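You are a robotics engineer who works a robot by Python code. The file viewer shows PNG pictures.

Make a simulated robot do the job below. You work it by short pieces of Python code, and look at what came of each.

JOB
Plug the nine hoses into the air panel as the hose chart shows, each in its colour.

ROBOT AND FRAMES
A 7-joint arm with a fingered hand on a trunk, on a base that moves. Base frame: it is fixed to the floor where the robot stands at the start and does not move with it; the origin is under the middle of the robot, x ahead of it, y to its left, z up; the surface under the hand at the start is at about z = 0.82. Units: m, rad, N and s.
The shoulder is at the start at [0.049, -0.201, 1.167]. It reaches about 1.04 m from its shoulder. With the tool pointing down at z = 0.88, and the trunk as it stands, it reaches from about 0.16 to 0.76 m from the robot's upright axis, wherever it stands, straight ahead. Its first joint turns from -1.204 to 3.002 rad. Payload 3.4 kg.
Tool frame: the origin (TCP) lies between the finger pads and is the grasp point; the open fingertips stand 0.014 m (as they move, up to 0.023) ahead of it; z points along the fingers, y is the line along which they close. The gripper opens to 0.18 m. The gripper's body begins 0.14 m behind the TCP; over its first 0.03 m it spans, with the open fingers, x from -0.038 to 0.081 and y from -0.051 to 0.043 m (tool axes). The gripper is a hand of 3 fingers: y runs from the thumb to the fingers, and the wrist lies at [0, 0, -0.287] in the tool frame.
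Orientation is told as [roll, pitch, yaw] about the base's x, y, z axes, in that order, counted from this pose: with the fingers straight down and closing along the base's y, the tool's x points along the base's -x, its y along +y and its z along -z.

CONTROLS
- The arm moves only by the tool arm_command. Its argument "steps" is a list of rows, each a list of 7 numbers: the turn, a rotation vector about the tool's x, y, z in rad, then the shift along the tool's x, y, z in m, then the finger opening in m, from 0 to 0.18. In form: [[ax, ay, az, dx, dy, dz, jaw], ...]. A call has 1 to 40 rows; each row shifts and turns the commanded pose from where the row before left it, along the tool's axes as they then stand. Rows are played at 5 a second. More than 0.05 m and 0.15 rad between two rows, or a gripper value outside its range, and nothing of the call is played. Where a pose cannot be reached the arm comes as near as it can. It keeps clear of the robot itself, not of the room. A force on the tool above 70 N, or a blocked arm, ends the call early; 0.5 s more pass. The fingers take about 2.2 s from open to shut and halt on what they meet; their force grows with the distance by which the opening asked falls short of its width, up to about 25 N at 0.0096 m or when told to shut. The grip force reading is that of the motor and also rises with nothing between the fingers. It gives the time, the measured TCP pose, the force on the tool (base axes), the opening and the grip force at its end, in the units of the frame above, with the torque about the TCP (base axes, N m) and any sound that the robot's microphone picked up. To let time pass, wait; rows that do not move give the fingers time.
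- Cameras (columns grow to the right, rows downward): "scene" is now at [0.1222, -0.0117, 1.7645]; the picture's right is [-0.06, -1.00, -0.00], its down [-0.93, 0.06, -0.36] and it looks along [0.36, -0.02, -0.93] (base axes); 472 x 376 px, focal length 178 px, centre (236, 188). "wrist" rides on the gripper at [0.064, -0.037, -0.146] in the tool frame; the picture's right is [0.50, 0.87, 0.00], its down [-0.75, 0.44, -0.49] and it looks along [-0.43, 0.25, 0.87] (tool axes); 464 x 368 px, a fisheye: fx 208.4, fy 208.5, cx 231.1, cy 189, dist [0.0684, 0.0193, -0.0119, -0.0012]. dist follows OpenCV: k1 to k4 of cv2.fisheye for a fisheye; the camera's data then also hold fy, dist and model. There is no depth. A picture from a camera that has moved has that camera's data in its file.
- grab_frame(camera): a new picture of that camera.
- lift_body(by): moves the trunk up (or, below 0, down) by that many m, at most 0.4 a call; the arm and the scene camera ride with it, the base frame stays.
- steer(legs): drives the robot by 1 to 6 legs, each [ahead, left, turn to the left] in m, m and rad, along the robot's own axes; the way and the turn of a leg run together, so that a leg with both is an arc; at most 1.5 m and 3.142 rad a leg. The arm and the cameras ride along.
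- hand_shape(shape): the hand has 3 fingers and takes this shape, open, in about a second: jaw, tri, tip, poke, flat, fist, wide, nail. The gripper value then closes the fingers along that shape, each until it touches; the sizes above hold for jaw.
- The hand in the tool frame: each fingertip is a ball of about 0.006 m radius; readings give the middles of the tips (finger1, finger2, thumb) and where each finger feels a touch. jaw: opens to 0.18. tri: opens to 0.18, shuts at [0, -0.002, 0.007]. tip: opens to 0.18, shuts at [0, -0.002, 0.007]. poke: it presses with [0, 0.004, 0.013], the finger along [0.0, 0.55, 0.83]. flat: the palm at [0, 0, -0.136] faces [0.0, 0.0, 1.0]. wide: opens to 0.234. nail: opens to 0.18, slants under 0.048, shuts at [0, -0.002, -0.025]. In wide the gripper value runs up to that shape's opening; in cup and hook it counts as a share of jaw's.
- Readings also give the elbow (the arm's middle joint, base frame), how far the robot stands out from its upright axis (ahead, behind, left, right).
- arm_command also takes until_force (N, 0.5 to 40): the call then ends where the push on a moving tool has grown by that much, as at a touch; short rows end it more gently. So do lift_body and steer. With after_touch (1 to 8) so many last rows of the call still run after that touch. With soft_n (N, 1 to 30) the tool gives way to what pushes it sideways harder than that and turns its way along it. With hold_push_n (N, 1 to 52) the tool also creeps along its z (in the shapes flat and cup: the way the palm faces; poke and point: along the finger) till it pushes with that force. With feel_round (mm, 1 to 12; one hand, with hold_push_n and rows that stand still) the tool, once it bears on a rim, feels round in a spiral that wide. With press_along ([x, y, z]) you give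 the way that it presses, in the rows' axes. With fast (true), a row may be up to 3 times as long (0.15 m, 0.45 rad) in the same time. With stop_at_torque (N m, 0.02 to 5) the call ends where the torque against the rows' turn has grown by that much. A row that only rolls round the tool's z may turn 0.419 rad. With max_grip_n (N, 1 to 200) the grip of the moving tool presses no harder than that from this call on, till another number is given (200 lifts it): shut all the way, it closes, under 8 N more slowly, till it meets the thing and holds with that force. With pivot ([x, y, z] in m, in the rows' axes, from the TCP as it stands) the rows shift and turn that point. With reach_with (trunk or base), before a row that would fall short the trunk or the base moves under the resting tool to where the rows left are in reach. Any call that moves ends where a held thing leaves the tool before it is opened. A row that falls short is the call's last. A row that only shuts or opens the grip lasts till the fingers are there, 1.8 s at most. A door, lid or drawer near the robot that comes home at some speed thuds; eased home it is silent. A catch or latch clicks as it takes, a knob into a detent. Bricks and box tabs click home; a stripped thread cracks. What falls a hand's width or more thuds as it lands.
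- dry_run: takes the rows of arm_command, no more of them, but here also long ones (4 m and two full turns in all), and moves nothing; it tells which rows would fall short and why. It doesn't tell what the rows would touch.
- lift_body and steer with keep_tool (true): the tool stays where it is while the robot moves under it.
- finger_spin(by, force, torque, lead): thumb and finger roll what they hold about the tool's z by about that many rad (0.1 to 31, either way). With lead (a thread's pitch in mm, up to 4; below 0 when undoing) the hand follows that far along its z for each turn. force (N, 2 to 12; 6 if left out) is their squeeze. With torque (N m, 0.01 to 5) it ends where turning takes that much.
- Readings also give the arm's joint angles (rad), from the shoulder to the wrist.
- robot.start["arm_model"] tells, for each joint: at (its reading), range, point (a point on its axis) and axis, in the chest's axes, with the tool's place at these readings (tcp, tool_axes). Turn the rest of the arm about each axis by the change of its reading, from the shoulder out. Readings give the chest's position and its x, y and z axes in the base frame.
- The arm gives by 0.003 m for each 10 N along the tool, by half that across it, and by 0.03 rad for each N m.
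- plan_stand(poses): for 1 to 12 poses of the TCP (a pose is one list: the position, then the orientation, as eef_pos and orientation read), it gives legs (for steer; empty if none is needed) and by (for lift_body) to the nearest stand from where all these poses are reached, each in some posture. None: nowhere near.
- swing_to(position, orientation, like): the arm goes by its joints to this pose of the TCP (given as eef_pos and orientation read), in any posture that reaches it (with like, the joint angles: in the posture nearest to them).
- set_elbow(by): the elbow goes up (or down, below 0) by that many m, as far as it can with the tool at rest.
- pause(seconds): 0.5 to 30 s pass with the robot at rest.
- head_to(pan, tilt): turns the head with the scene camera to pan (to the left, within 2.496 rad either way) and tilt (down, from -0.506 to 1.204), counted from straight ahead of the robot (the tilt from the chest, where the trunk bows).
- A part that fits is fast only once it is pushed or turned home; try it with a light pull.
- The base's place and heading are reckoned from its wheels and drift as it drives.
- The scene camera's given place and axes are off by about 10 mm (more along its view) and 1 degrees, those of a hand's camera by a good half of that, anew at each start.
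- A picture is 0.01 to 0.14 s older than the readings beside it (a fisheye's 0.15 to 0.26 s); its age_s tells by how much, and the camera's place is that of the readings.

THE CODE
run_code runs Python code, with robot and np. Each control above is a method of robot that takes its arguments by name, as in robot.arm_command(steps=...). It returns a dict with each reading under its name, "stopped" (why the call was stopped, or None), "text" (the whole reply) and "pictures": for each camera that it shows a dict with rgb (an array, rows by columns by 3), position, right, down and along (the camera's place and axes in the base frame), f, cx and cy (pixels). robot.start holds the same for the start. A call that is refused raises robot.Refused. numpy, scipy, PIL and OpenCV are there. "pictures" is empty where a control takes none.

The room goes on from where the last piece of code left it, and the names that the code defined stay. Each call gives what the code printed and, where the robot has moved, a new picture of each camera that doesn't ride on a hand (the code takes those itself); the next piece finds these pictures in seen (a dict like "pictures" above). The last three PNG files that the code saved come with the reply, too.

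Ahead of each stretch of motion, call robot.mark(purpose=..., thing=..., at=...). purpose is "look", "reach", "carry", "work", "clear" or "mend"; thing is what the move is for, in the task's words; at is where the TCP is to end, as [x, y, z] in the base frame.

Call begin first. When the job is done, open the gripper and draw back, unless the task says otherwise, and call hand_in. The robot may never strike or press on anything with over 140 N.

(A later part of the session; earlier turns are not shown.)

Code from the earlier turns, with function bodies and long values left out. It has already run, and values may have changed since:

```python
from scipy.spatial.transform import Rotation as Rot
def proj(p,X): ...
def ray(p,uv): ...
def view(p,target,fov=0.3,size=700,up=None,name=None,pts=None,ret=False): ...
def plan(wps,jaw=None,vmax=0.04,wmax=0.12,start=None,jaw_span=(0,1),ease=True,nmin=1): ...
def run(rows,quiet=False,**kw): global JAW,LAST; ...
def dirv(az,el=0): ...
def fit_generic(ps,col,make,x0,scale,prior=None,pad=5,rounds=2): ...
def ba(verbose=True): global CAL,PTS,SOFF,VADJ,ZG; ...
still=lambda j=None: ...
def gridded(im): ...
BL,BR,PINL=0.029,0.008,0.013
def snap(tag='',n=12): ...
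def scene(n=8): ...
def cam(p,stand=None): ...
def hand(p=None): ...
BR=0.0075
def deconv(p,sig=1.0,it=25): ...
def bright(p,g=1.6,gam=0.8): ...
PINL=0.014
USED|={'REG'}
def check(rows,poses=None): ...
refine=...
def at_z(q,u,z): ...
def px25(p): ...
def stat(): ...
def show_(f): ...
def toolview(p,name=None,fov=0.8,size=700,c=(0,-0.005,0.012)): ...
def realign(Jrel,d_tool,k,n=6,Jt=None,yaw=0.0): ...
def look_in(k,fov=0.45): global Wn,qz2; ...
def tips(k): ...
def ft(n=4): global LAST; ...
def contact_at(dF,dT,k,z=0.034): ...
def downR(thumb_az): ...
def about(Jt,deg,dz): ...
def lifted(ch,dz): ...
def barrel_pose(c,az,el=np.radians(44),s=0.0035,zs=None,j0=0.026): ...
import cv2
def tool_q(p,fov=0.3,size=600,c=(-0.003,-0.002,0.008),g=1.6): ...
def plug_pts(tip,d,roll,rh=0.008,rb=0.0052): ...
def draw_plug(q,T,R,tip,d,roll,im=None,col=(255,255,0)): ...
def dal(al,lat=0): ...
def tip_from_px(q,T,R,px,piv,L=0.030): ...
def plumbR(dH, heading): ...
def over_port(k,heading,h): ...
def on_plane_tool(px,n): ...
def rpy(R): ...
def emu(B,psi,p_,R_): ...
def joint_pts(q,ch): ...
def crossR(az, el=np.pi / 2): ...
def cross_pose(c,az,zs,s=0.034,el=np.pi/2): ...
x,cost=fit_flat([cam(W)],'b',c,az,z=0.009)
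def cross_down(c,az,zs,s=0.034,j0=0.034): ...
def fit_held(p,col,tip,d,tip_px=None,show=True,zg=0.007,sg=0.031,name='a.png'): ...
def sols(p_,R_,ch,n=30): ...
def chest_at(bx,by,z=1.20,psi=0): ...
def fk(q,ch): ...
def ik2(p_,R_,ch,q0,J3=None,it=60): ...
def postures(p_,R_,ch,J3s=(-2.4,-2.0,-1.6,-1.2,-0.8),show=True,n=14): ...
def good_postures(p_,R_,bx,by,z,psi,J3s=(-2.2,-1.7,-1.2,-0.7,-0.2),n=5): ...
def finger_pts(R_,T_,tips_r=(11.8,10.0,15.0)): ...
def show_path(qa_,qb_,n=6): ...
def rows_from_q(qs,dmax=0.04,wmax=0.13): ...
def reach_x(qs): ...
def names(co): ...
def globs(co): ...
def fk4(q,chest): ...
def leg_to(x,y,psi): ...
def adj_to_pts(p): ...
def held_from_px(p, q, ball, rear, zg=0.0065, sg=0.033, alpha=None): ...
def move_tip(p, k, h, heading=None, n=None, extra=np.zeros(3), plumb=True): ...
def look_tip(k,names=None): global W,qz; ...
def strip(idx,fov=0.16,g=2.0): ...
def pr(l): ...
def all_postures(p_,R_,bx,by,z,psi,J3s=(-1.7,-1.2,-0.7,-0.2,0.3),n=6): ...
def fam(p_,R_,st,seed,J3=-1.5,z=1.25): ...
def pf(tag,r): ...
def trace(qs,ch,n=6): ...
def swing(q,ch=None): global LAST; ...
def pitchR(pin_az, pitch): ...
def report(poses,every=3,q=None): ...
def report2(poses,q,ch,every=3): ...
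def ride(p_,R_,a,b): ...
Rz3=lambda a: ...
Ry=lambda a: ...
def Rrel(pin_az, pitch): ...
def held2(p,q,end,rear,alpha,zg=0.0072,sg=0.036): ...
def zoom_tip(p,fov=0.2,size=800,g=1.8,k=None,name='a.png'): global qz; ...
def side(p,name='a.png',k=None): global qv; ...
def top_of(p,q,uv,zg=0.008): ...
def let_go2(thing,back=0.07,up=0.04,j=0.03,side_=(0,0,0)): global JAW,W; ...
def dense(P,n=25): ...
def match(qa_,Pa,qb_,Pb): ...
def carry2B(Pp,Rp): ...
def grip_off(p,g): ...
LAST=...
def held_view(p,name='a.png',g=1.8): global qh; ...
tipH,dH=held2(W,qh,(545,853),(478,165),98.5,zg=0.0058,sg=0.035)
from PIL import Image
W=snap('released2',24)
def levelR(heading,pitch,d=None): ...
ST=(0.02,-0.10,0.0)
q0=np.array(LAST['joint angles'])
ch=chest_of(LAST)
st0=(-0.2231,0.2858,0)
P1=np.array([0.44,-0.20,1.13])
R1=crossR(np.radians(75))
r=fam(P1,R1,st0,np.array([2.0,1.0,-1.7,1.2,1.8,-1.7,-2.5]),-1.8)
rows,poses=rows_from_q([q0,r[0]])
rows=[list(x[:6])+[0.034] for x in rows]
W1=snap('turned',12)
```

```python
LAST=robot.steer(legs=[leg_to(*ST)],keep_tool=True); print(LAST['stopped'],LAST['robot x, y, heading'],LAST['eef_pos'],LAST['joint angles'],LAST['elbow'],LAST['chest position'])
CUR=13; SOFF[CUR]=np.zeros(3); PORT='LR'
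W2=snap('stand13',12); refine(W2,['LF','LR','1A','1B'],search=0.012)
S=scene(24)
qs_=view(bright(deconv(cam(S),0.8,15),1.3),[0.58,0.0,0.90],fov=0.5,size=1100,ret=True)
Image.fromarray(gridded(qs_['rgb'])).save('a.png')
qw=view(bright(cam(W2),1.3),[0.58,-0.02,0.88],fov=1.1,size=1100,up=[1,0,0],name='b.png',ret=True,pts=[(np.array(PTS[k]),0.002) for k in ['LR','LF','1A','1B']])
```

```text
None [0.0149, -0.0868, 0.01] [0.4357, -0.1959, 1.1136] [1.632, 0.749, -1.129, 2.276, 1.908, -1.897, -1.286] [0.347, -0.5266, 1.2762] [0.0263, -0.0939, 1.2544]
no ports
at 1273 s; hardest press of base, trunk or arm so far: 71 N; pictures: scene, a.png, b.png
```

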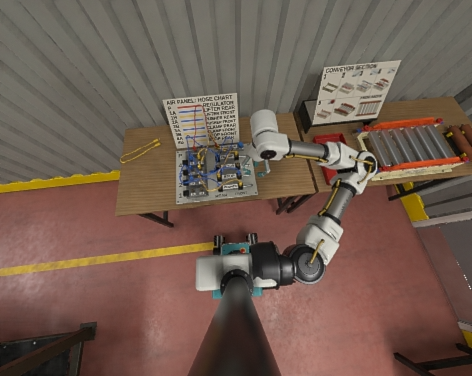

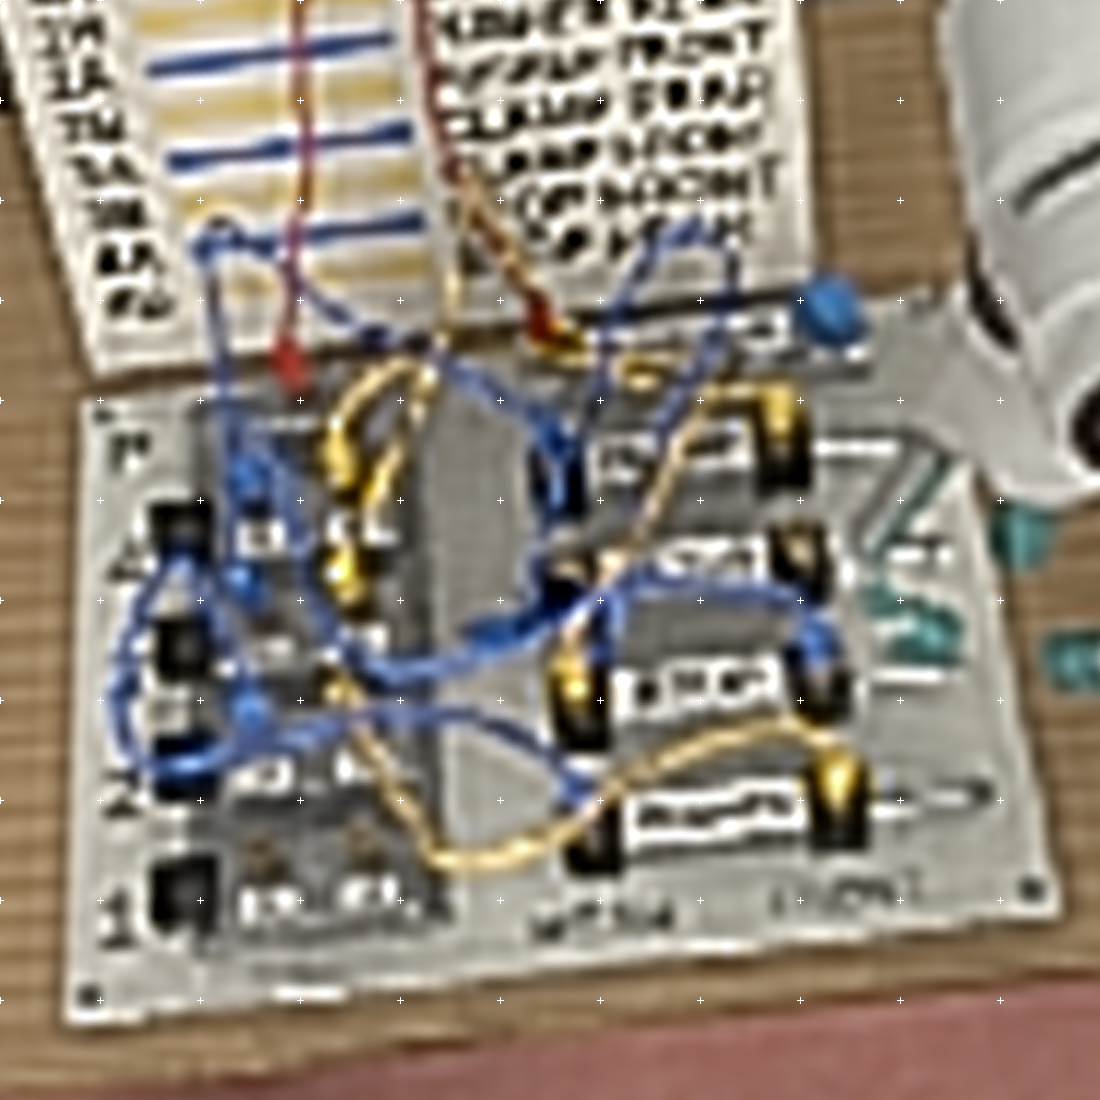

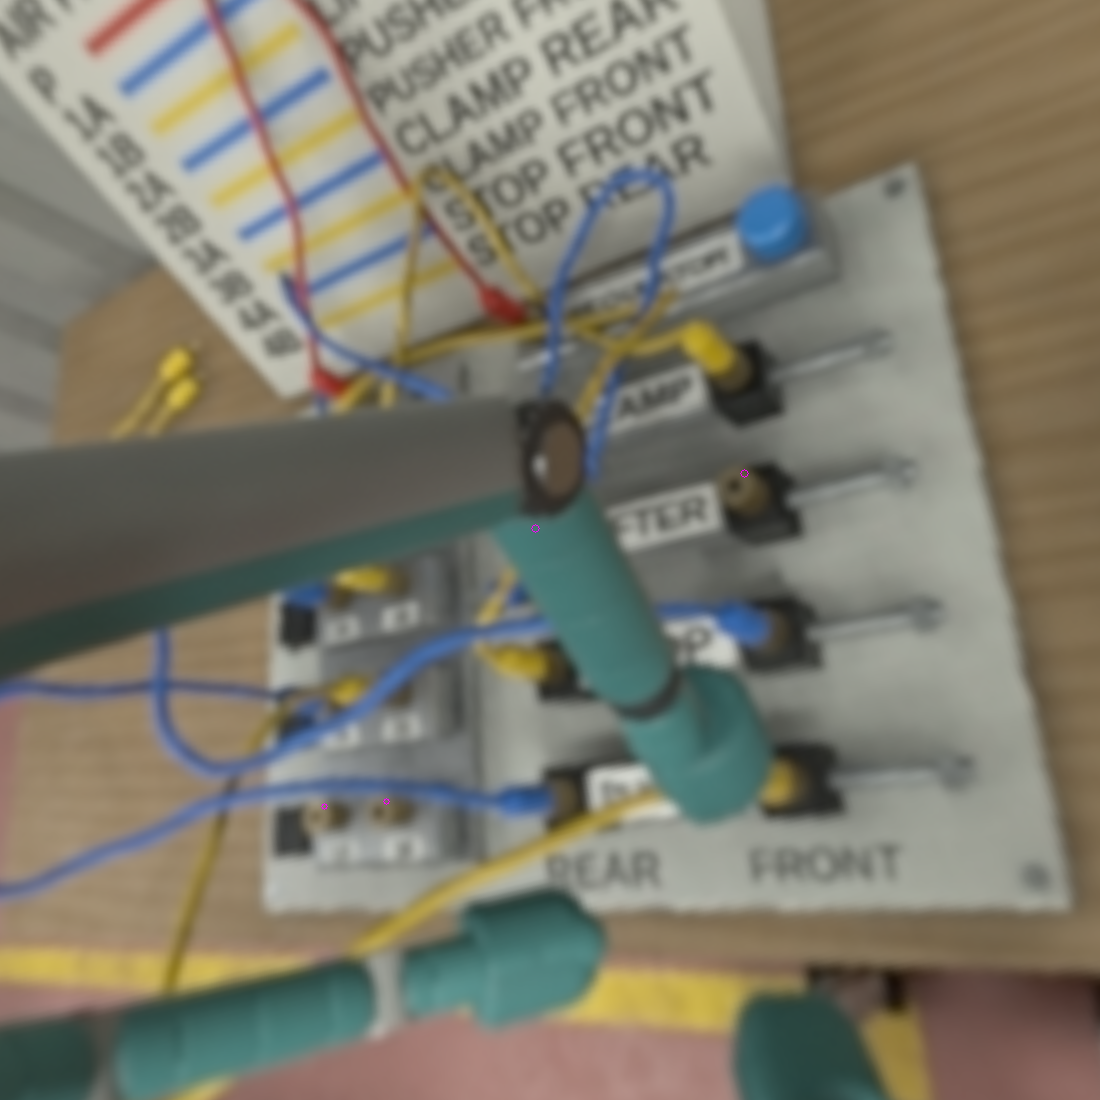

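```python
for k in PTS: PTS[k]=np.array(PTS[k])+[-0.007,0,0]
RA=crossR(np.radians(90))
rows,poses=plan([(np.array([0.54,-0.07,1.10]),crossR(np.radians(85))),(np.array([0.57,0.02,1.01]),RA)],jaw=0.030,vmax=0.035)
report(poses,every=3)
if check(rows,poses):
    run(rows+[still(0.030)]*2,quiet=True,until_force=None) if False else run(rows+[still(0.030)]*2,quiet=True); stat(); print(LAST['joint angles'])
    W3=snap('over lane',16); refine(W3,['LF','LR','1A','1B'],search=0.008)
    qw=view(bright(cam(W3),1.4),[0.57,0.01,0.85],fov=0.8,size=1100,up=[1,0,0],name='b.png',ret=True,pts=[(np.array(PTS[k]),0.002) for k in ['LR','LF','1A','1B']])
    Image.fromarray(np.clip(bright(W3,1.3)['rgb'],0,255).astype(np.uint8)).resize((1160,920),Image.BICUBIC).save('a.png')
```

```text
0 tcp [0.44, -0.19, 1.11] q [1.72, 0.76, -1.24, 2.24, 1.91, -1.82, -1.34] e0.000 el [0.34, -0.53, 1.3] fe [0.34, -0.19, 1.4] w [0.45, -0.19, 1.35]
3 tcp [0.51, -0.12, 1.11] q [1.87, 0.56, -1.48, 2.0, 1.88, -1.68, -1.51] e0.000 el [0.37, -0.46, 1.35] fe [0.4, -0.11, 1.4] w [0.51, -0.12, 1.34]
6 tcp [0.55, -0.04, 1.09] q [1.88, 0.32, -1.59, 1.74, 1.84, -1.59, -1.65] e0.000 el [0.4, -0.38, 1.36] fe [0.44, -0.03, 1.37] w [0.55, -0.04, 1.32]
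9 tcp [0.57, 0.01, 1.02] q [1.79, 0.18, -1.66, 1.61, 1.75, -1.51, -1.71] e0.000 el [0.42, -0.32, 1.32] fe [0.46, 0.03, 1.31] w [0.57, 0.01, 1.25]
10 tcp [0.57, 0.02, 1.01] q [1.77, 0.16, -1.67, 1.6, 1.74, -1.5, -1.71] e0.000 el [0.42, -0.32, 1.32] fe [0.46, 0.04, 1.3] w [0.57, 0.02, 1.24]
11 every row is in reach | model: end [ 1.77  0.16 -1.67  1.6   1.74 -1.5  -1.71] err 0.0000
None w 0.0307 0.0 F [0.12, -0.27, -0.14] [[0.0188, 0.0103, 0.0074], [-0.0178, 0.0097, 0.007], [-0.0003, -0.0223, 0.0078]] touch None pinch [0.5712 0.0216 1.0019] None
[1.67, 0.164, -1.522, 1.616, 1.634, -1.632, -1.686]
ports ['LF', 'LR', '1A', '1B'] adj [-2.7 -3.7  0.5 -1.8  1.5 -6.4] rms px 0.26
at 1277 s; hardest press of base, trunk or arm so far: 71 N; pictures: scene, b.png, a.png
```

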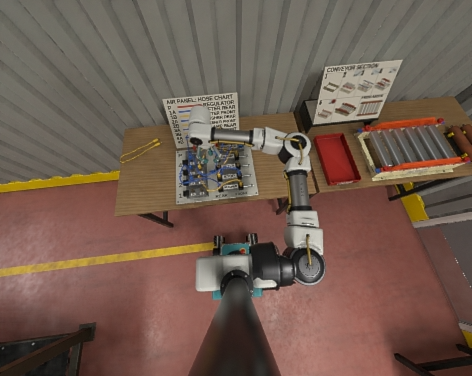

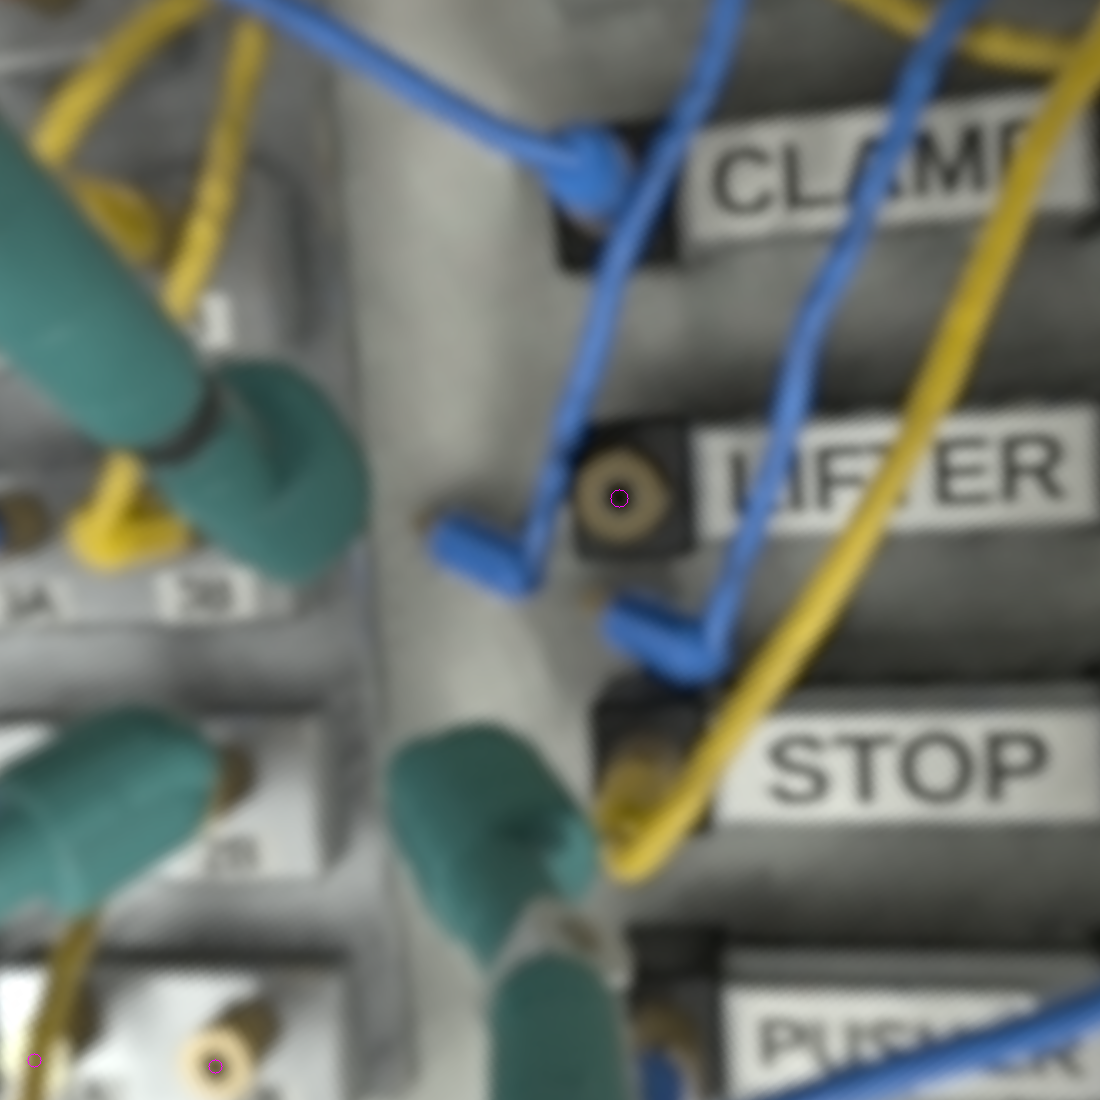

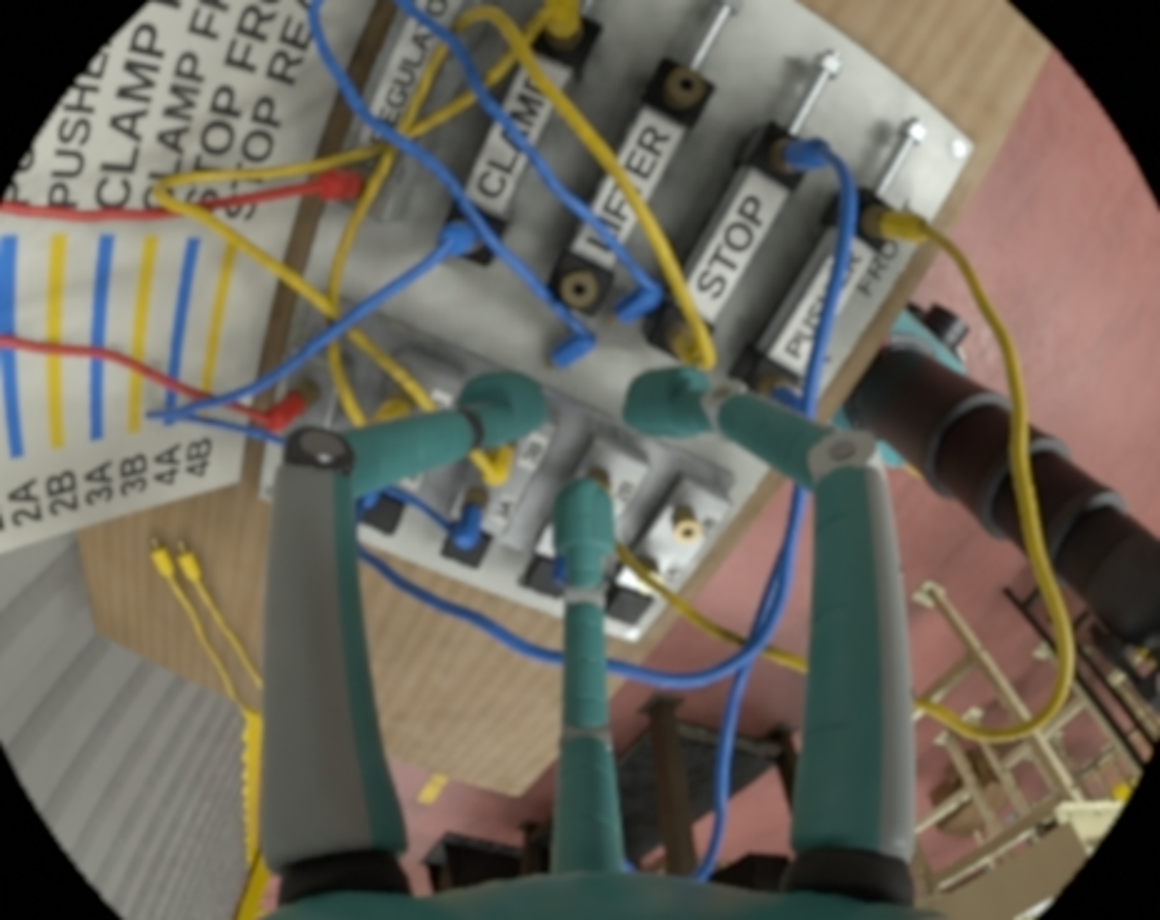

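```python
adj_to_pts(W3); refine(W3,['LF','LR','1A','1B'],search=0.004)
print({k:np.round(PTS[k],4).tolist() for k in ['LR','LF','1A','1B','SR','CR','3B','2B']})
W3=snap('over lane',32); refine(W3,['LF','LR','1A','1B'],search=0.004)
qw=view(bright(deconv(cam(W3),0.9,20),1.7),[0.575,0.015,0.84],fov=0.32,size=1000,up=[1,0,0],ret=True)
Image.fromarray(gridded(qw['rgb'])).save('a.png')
qo=view(bright(deconv(cam(W),0.9,20),1.5),[0.575,0.015,0.86],fov=0.32,size=1000,up=[0,0,1],ret=True)
Image.fromarray(gridded(qo['rgb'])).save('b.png')
print(qw['position'],BL,BR,PINL)
```

```text
ports shifted [ 2.8  4.  -0.4]
ports ['LF', 'LR', '1A', '1B'] adj [-0.3 -0.2  0.4 -0.4  0.3 -7.1] rms px 0.26
{'LR': [0.5888, -0.0077, 0.8822], 'LF': [0.5972, -0.1269, 0.8822], '1A': [0.4426, 0.1421, 0.8815], '1B': [0.4461, 0.0924, 0.8815], 'SR': [0.5213, -0.0121, 0.8822], 'CR': [0.6565, -0.0028, 0.8822], '3B': [0.5811, 0.1016, 0.8815], '2B': [0.5136, 0.097, 0.8815]}
ports ['LF', 'LR', '1A', '1B'] adj [-0.3 -0.2  0.4 -0.3  0.4 -7. ] rms px 0.24
[ 0.6123814  -0.04712639  1.1640134 ] 0.029 0.0075 0.014
at 1277 s; hardest press of base, trunk or arm so far: 71 N; pictures: a.png, b.png
```

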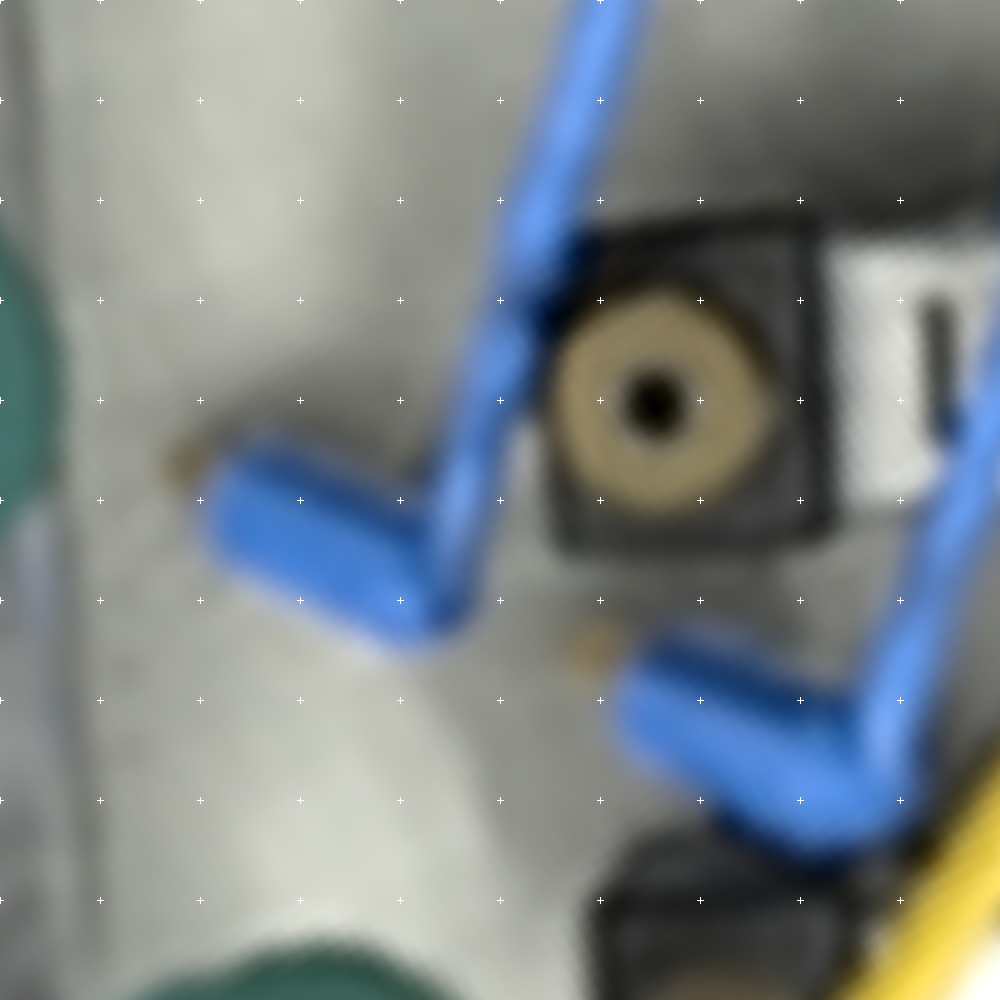

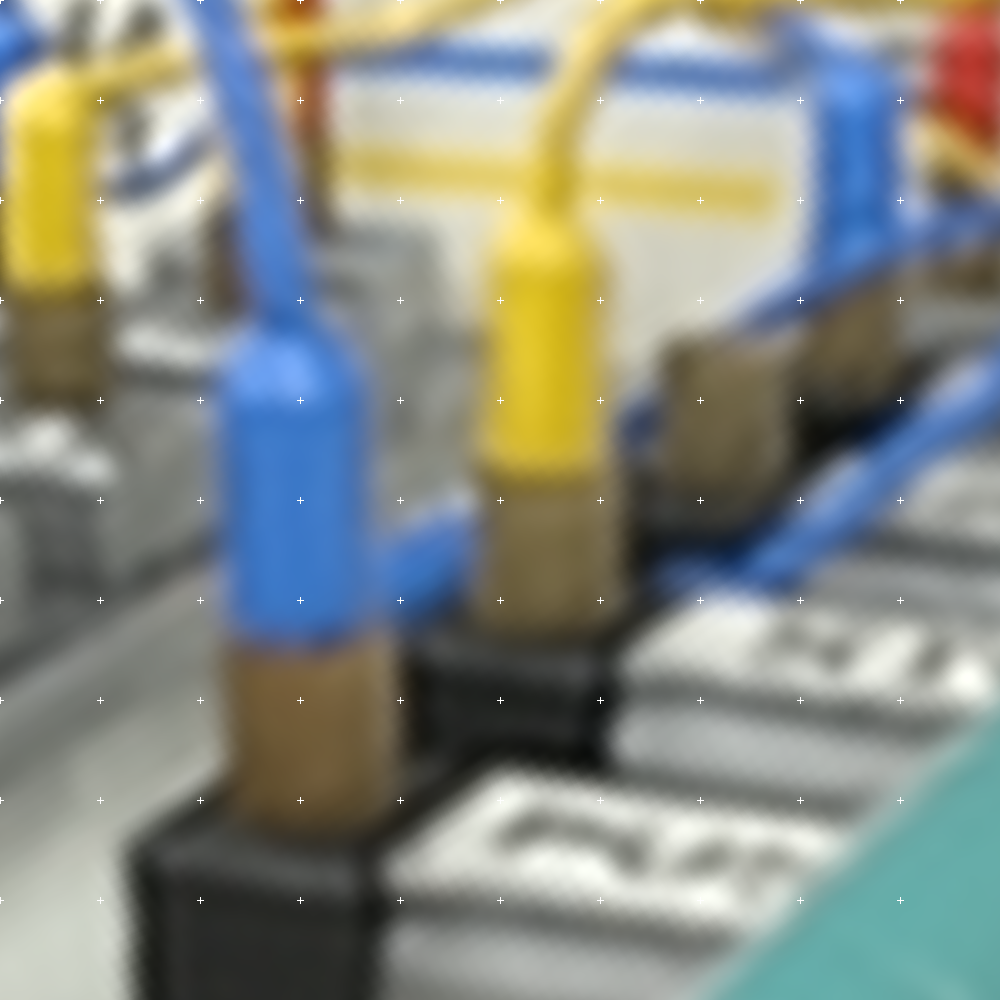

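```python
def tilted(q,pin,boot,zpin=0.829,L=0.0438):
    a=at_z(q,np.array(pin,float),zpin); best=[]
    for z in np.arange(zpin,zpin+L,0.0002):
        b=at_z(q,np.array(boot,float),z); best.append((abs(np.linalg.norm(a-b)-L),z,b))
    e,z,b=min(best,key=lambda t:t[0]); d=(a-b)/np.linalg.norm(a-b)
    print('pin',a.round(4),'boot',b.round(4),'az %.1f dip %.1f'%(np.degrees(np.arctan2(d[1],d[0])),np.degrees(np.arcsin(-d[2]))),'err',round(e,4)); return a,d
a1,d1=tilted(qw,(180,460),(440,620))
a2,d2=tilted(qw,(585,645),(870,820))
qo_im=qo['rgb'].copy()
for s in (0,0.014,0.025,0.033,0.0438):
    u=proj(qo,a1-d1*s); cv2.circle(qo_im,(int(u[0]),int(u[1])),int(0.007*qo['f']/0.45) if 0.01<s<0.04 else 8,(255,0,255),1)
Image.fromarray(qo_im).save('b.png')
mk=lambda x:(x[:3],dirv(x[3],x[4]),BL,BR)
c0=a1-d1*0.0285
x,cost=fit_generic([cam(W3)],'blue',mk,[*c0,np.arctan2(d1[1],d1[0]),np.arcsin(d1[2])],[1e-3]*3+[0.05,0.05],prior=lambda x:np.array([((x[:3]+dirv(x[3],x[4])*0.0285)[2]-0.829)/0.0005]))
print(x[:3].round(4),np.degrees(x[3:]).round(1),cost)
```

```text
pin [0.5775 0.0539 0.829 ] boot [0.5637 0.0191 0.8518] az 68.3 dip 31.3 err 0.0
pin [0.5578 0.0075 0.829 ] boot [ 0.5448 -0.0259  0.8542] az 68.8 dip 35.1 err 0.0
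Traceback (most recent call last):
  File "code623", line 15, in <module>
    x,cost=fit_generic([cam(W3)],'blue',mk,[*c0,np.arctan2(d1[1],d1[0]),np.arcsin(d1[2])],[1e-3]*3+[0.05,0.05],prior=lambda x:np.array([((x[:3]+dirv(x[3],x[4])*0.0285)[2]-0.829)/0.0005]))
           ~~~~~~~~~~~^^^^^^^^^^^^^^^^^^^^^^^^^^^^^^^^^^^^^^^^^^^^^^^^^^^^^^^^^^^^^^^^^^^^^^^^^^^^^^^^^^^^^^^^^^^^^^^^^^^^^^^^^^^^^^^^^^^^^^^^^^^^^^^^^^^^^^^^^^^^^^^^^^^^^^^^^^^^^^^^^^^^^
  File "code15", line 43, in fit_generic
    A,teal=colmap(p,col); teal=cv2.dilate(teal.astype(np.uint8),np.ones((5,5),np.uint8))>0
           ~~~~~~^^^^^^^
  File "code15", line 17, in colmap
    return np.clip((s-lo)/(hi-lo),0,1),teal
                    ^
UnboundLocalError: cannot access local variable 's' where it is not associated with a value
at 1277 s; hardest press of base, trunk or arm so far: 71 N; pictures: b.png
```

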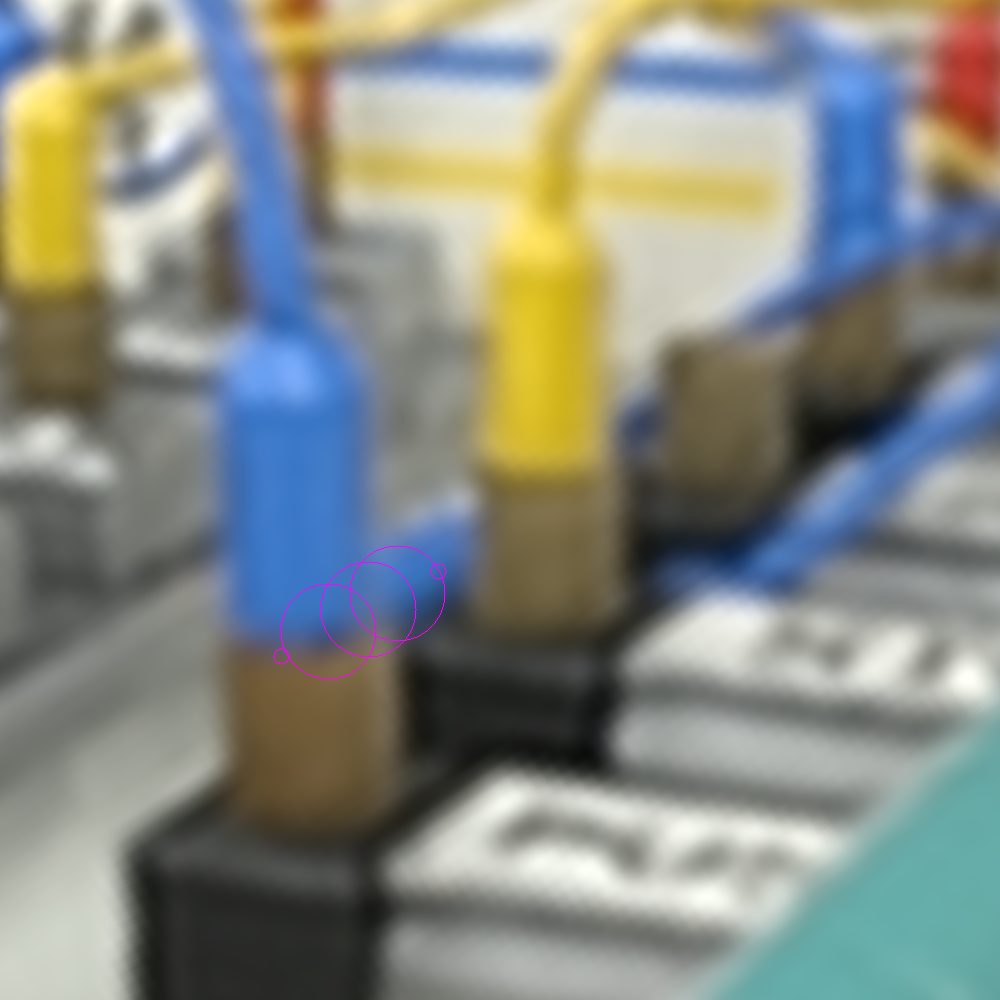

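```python
cw=cam(W3); Th,Rh=hand(W3); C=Rh.T@(np.array(cw['position'])-Th)
def on_plane(uv,azd,offs):
    r=Rh.T@ray(cw,np.array(uv,float)/2.5-0.3); u=np.array([np.cos(np.radians(azd)),np.sin(np.radians(azd)),0]); n=np.cross([0,0,1.0],u); n=n*np.sign(n@C)
    t=(offs-C@n)/(r@n); X=C+r*t; return round(X@u*1000,1),round(X[2]*1000,1)
print('thumb knuckle',on_plane((318,450),270,0.007),'f1 knuckle',on_plane((848,452),30,0.007))
print('thumb dip joint',on_plane((472,425),270,0.005),'f1 dip',on_plane((720,403),30,0.005))
print('thumb tip front',on_plane((545,410),270,0),'f1 tip',on_plane((627,410),30,0))
print('thumb back',on_plane((500,372),270,0),'f1 back',on_plane((690,367),30,0))
print('thumb knuckle outer',on_plane((285,440),270,0),'f1',on_plane((880,440),30,0))
print('thumb prox',on_plane((330,860),270,0),'f1',on_plane((855,850),30,0))
print(LAST['fingertips'])
```

```text
thumb knuckle (np.float64(63.1), np.float64(-72.1)) f1 knuckle (np.float64(61.8), np.float64(-70.9))
thumb dip joint (np.float64(37.7), np.float64(-29.3)) f1 dip (np.float64(45.8), np.float64(-22.5))
thumb tip front (np.float64(15.9), np.float64(17.7)) f1 tip (np.float64(17.6), np.float64(16.0))
thumb back (np.float64(36.0), np.float64(30.8)) f1 back (np.float64(44.4), np.float64(25.3))
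thumb knuckle outer (np.float64(72.5), np.float64(-64.7)) f1 (np.float64(71.8), np.float64(-62.8))
thumb prox (np.float64(34.9), np.float64(-134.8)) f1 (np.float64(35.0), np.float64(-134.2))
[[0.0188, 0.0103, 0.0074], [-0.0178, 0.0097, 0.007], [-0.0003, -0.0223, 0.0078]]
at 1277 s; hardest press of base, trunk or arm so far: 71 N; pictures: none, as the robot has not moved
```

```python
mk=lambda x:(x[:3],dirv(x[3],x[4]),BL,BR)
x,cost=fit_generic([cam(W3)],'b',mk,[*c0,np.arctan2(d1[1],d1[0]),np.arcsin(d1[2])],[1e-3]*3+[0.05,0.05],prior=lambda x:np.array([((x[:3]+dirv(x[3],x[4])*0.0285)[2]-0.829)/0.0005]))
print('fit',x[:3].round(4),np.degrees(x[3:]).round(1),round(cost,2),'by hand',c0.round(4))
def hand_spheres(T_,R_,j=0.03):
    out=[]; rt=(j/2+0.0065); 
    for nm,a_ in (('f1',30),('f2',150),('th',270)):
        u=np.array([np.cos(np.radians(a_)),np.sin(np.radians(a_)),0]); rk=0.062+(rt-0.0215)*0.55
        for f in np.linspace(0,1,12):
            out.append((nm+'d',T_+R_@(u*(rt+0.002+(rk-rt-0.002)*f)+[0,0,0.007-0.078*f]),0.008+0.002*f))
        for f in np.linspace(0.1,1,8):
            out.append((nm+'p',T_+R_@(u*(rk+(0.035-rk)*f)+[0,0,-0.071-0.064*f]),0.011))
    for zz in np.arange(-0.15,-0.29,-0.02):
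        for a_ in range(0,360,30): out.append(('body',T_+R_@np.array([0.04*np.cos(np.radians(a_)),0.04*np.sin(np.radians(a_)),zz]),0.010))
    out.append(('cam',T_+R_@np.array([0.064,-0.037,-0.155]),0.02))
    return out
def clearance(T_,R_,j=0.03,skip=(),top=3):
    sph=hand_spheres(T_,R_,j); Pn=np.array([s[1] for s in sph]); rr=np.array([s[2] for s in sph]); res=[]
    for k in PTS:
        if k in skip: continue
        c=np.array(PTS[k]); ztop=c[2]+(0.0235 if k in USED else -0.004)
        dz=np.clip(Pn[:,2]-ztop,0,None); dd=np.hypot(np.hypot(*(Pn[:,:2]-c[:2]).T),dz)-rr-0.008
        i=dd.argmin(); res.append((round(dd[i]*1000,1),k,sph[i][0]))
    for a,b in (('PR','PF'),('SR','SF'),('LR','LF'),('CR','CF')):
        A_,B_=np.array(PTS[a]),np.array(PTS[b]); ey=(A_-B_); L=np.linalg.norm(ey); ey/=L; ex=np.cross(ey,[0,0,1.0]); m=(A_+B_)/2
        loc=np.c_[(Pn-m)@ex,(Pn-m)@ey,Pn[:,2]-0.846]; dd=np.linalg.norm(np.clip(np.abs(loc)-[0.017,L/2+0.015,0.020],0,None),axis=1)-rr
        i=dd.argmin(); res.append((round(dd[i]*1000,1),'cyl'+a[0],sph[i][0]))
    for n_ in '1234':
        A_,B_=np.array(PTS[n_+'A']),np.array(PTS[n_+'B']); ey=(A_-B_); ey/=np.linalg.norm(ey); ex=np.cross(ey,[0,0,1.0]); m=(A_+B_)/2+ey*0.012
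        loc=np.c_[(Pn-m)@ex,(Pn-m)@ey,Pn[:,2]-0.844]; dd=np.linalg.norm(np.clip(np.abs(loc)-[0.022,0.066,0.017],0,None),axis=1)-rr
        i=dd.argmin(); res.append((round(dd[i]*1000,1),'valve'+n_,sph[i][0]))
    res.sort(); return [(float(a),b,c) for a,b,c in res[:top]]
g1=a1-d1*0.0325
def pickR(az,lean,side_=0):
    R_=crossR(np.radians(az),np.radians(90+lean)); return Rot.from_rotvec(dirv(np.radians(az))*np.radians(side_)).as_matrix()@R_
out=[]
for az in (68,75,82,90):
    for lean in (0,6,12,18):
        for sd in (-10,0,8):
            R_=pickR(az,lean,sd); T_=g1-R_@np.array([0,-0.0045,0.0075]); out.append((clearance(T_,R_,0.028),az,lean,sd))
out.sort(key=lambda t:-t[0][0][0])
for o in out[:14]: print(o)
```

```text
fit [0.5702 0.0329 0.8411] [ 70.4 -25.1] 20.15 by hand [0.5685 0.0313 0.8438]
([(5.7, 'cylS', 'f1d'), (5.8, 'valve2', 'f2d'), (8.2, 'valve3', 'f2d')], 90, 12, 8)
([(5.0, 'cylS', 'f1d'), (8.1, 'SR', 'f1d'), (8.3, 'valve2', 'f2d')], 90, 6, 8)
([(4.1, 'cylS', 'f1d'), (7.2, 'SR', 'f1d'), (11.2, 'valve2', 'f2d')], 90, 0, 8)
([(3.3, 'valve3', 'f2d'), (3.6, 'cylS', 'f1d'), (8.6, 'SR', 'f1d')], 82, 12, 8)
([(2.7, 'cylS', 'f1d'), (2.7, 'valve3', 'f2d'), (4.0, 'valve2', 'f2d')], 82, 18, 0)
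([(2.5, 'valve2', 'f2d'), (6.9, 'cylS', 'f1d'), (6.9, 'valve3', 'f2d')], 90, 18, 8)
([(2.2, 'cylS', 'f1d'), (3.9, 'SR', 'f1d'), (5.6, 'valve3', 'f2d')], 82, 6, 8)
([(1.6, '2B', 'f2d'), (1.7, 'SR', 'f1d'), (1.7, 'valve2', 'f2d')], 90, 12, 0)
([(1.5, 'valve3', 'f2d'), (5.5, 'cylS', 'f1d'), (7.3, 'valve2', 'f2d')], 82, 18, 8)
([(1.2, 'SR', 'f1d'), (1.2, 'cylL', 'thd'), (1.4, 'valve3', 'f2d')], 68, 6, 8)
([(1.0, 'cylS', 'f1d'), (1.6, 'SR', 'f1d'), (2.7, 'valve3', 'f2d')], 75, 6, 8)
([(1.0, 'cylS', 'f1d'), (1.4, 'SR', 'f1d'), (4.4, 'valve3', 'f2d')], 82, 12, 0)
([(0.8, 'cylS', 'f1d'), (1.0, 'SR', 'f1d'), (6.5, 'cylL', 'thd')], 82, 0, 8)
([(-0.0, 'cylS', 'f1d'), (1.2, 'valve3', 'f2d'), (3.3, 'SR', 'f1d')], 75, 12, -10)
at 1277 s; hardest press of base, trunk or arm so far: 71 N; pictures: none, as the robot has not moved
```

```python
print(tipH,dH,np.degrees(np.arctan2(dH[1],dH[0])))
Rg=pickR(86,10,8); g1=(x[:3]+dirv(x[3],x[4])*(0.0285-0.033)+a1-d1*0.033)/2
Pg=g1-Rg@np.array([0,-0.0045,0.0075]); print(Pg,clearance(Pg,Rg,0.028,top=4))
for h in (0.01,0.02,0.03,0.05): print(h,clearance(Pg+[0,0,h],Rg,0.028,top=2))
rows,poses=plan([(Pg+[0.003,0,0.09],Rg),(Pg+[0,0,0.045],Rg)],jaw=0.028,vmax=0.025)
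rows=[list(r[:6])+[0.027] for r in rows]
if check(rows,poses):
    run(rows+[still(0.027)]*2,quiet=True); stat(); print(LAST['joint angles'])
    W4=snap('near B1',24); refine(W4,['LF','LR','1A','1B'],search=0.004)
    qw4=view(bright(deconv(cam(W4),0.9,20),1.7),g1,fov=0.5,size=1000,up=[1,0,0],ret=True)
    Image.fromarray(gridded(qw4['rgb'])).save('a.png')
    Image.fromarray(np.clip(bright(W4,1.3)['rgb'],0,255).astype(np.uint8)).resize((1160,920),Image.BICUBIC).save('b.png')
```

```text
[-0.03836344 -0.01183202  0.00062667] [-0.97195944 -0.1828858  -0.14780941] -169.34370917108043
[0.56464755 0.02990521 0.85253442] [(4.8, 'cylS', 'f1d'), (5.2, 'valve3', 'f2d'), (7.9, 'valve2', 'f2d'), (8.6, 'SR', 'f1d')]
0.01 [(6.4, 'cylS', 'f1d'), (9.3, 'valve3', 'f2d')]
0.02 [(8.5, 'cylS', 'f1d'), (12.0, 'cylL', 'thd')]
0.03 [(13.1, 'cylL', 'thd'), (13.5, 'cylS', 'f1d')]
0.05 [(19.6, 'SR', 'f1d'), (21.8, 'LR', 'thd')]
7 every row is in reach | model: end [ 1.6  -0.03 -1.74  1.29  1.72 -1.6  -1.76] err 0.0000
None w 0.0274 0.1 F [0.05, 0.12, -0.02] [[0.0168, 0.0103, 0.0067], [-0.0169, 0.0098, 0.0065], [0.0001, -0.0202, 0.0074]] touch None pinch [0.5654 0.0311 0.8918] None
[1.553, -0.028, -1.649, 1.306, 1.644, -1.672, -1.738]
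ports ['LR', '1A', '1B'] adj [ 0.  -0.  -0.1 -0.2  0.   1. ] rms px 0.8
at 1279 s; hardest press of base, trunk or arm so far: 71 N; pictures: scene, a.png, b.png
```

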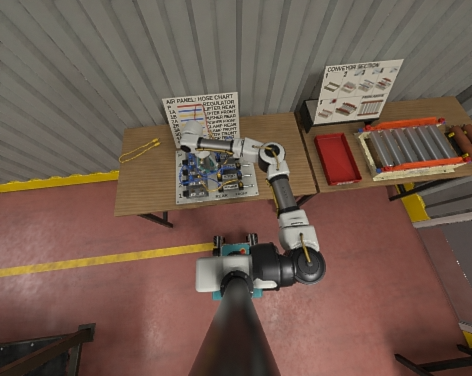

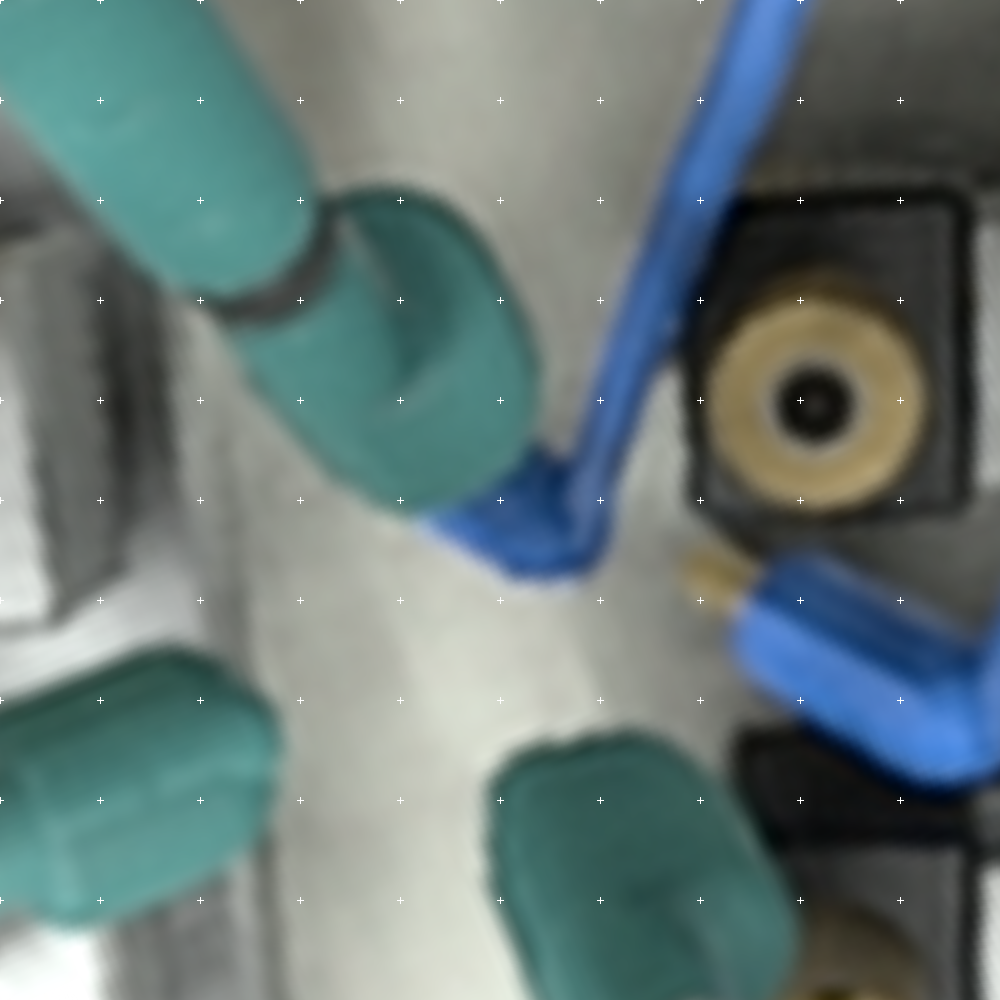

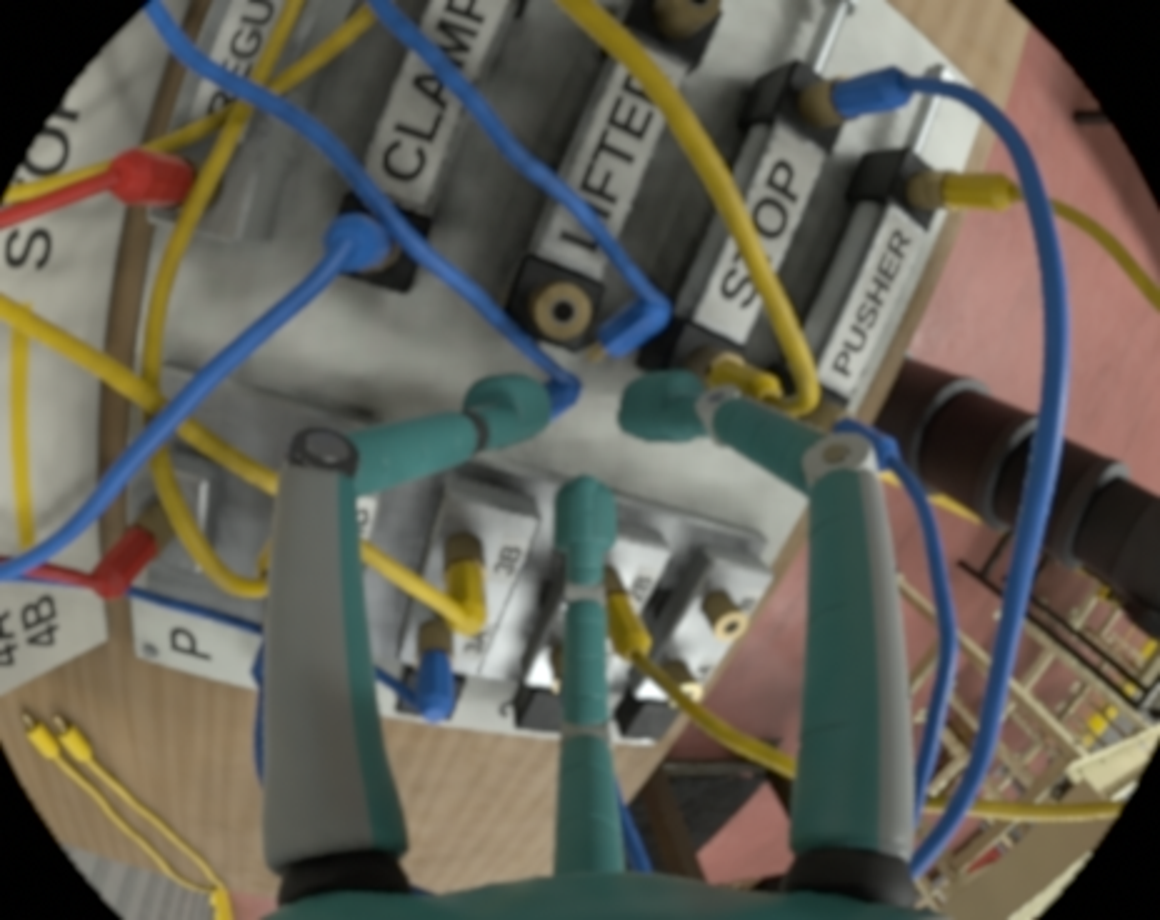

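```python
sh=np.array([-0.0042,0.004,0])
qo2=dict(qo); qo2['position']=np.array(qo['position'])+sh
print('LR top in old view',proj(qo2,PTS['LR']).round(),'SR',proj(qo2,PTS['SR']).round(),'PR',proj(qo2,PTS['PR']).round(),'3B',proj(qo2,PTS['3B']).round())
def line_from(qA,uA,qB,uB):
    n=np.cross(ray(qB,np.array(uB[0],float)),ray(qB,np.array(uB[1],float))); oB=np.array(qB['position']); oA=np.array(qA['position'])
    return [oA+ray(qA,np.array(u,float))*((oB-oA)@n)/(ray(qA,np.array(u,float))@n) for u in uA]
A_,B_=line_from(qw,[(180,460),(440,620)],qo2,[(390,592),(472,540)]); d=(A_-B_)/np.linalg.norm(A_-B_)
print(A_.round(4),B_.round(4),np.linalg.norm(A_-B_),np.degrees(np.arctan2(d[1],d[0])),np.degrees(np.arcsin(d[2])))
im=qo['rgb'].copy()
for s in (0,0.014,0.025,0.033,0.0438):
    u=proj(qo2,a1-d1*s); cv2.circle(im,(int(u[0]),int(u[1])),int(0.0065*qo['f']/0.45) if 0.01<s<0.04 else 8,(255,0,255),1)
Image.fromarray(im).save('b.png')
im=qw4['rgb'].copy()
for s in (0,0.014,0.025,0.033,0.0438):
    u=proj(qw4,a1-d1*s); cv2.circle(im,(int(u[0]),int(u[1])),int(0.0065*qw4['f']/0.22) if 0.01<s<0.04 else 8,(255,0,255),1)
Image.fromarray(im).save('a.png')
```

```text
LR top in old view [722. 344.] SR [544. 462.] PR [299. 624.] 3B [ 60. 285.]
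[0.5778 0.053  0.8321] [0.5645 0.0179 0.8572] 0.045141894441068836 69.19578759199037 -33.90227853494917
at 1279 s; hardest press of base, trunk or arm so far: 71 N; pictures: b.png, a.png
```

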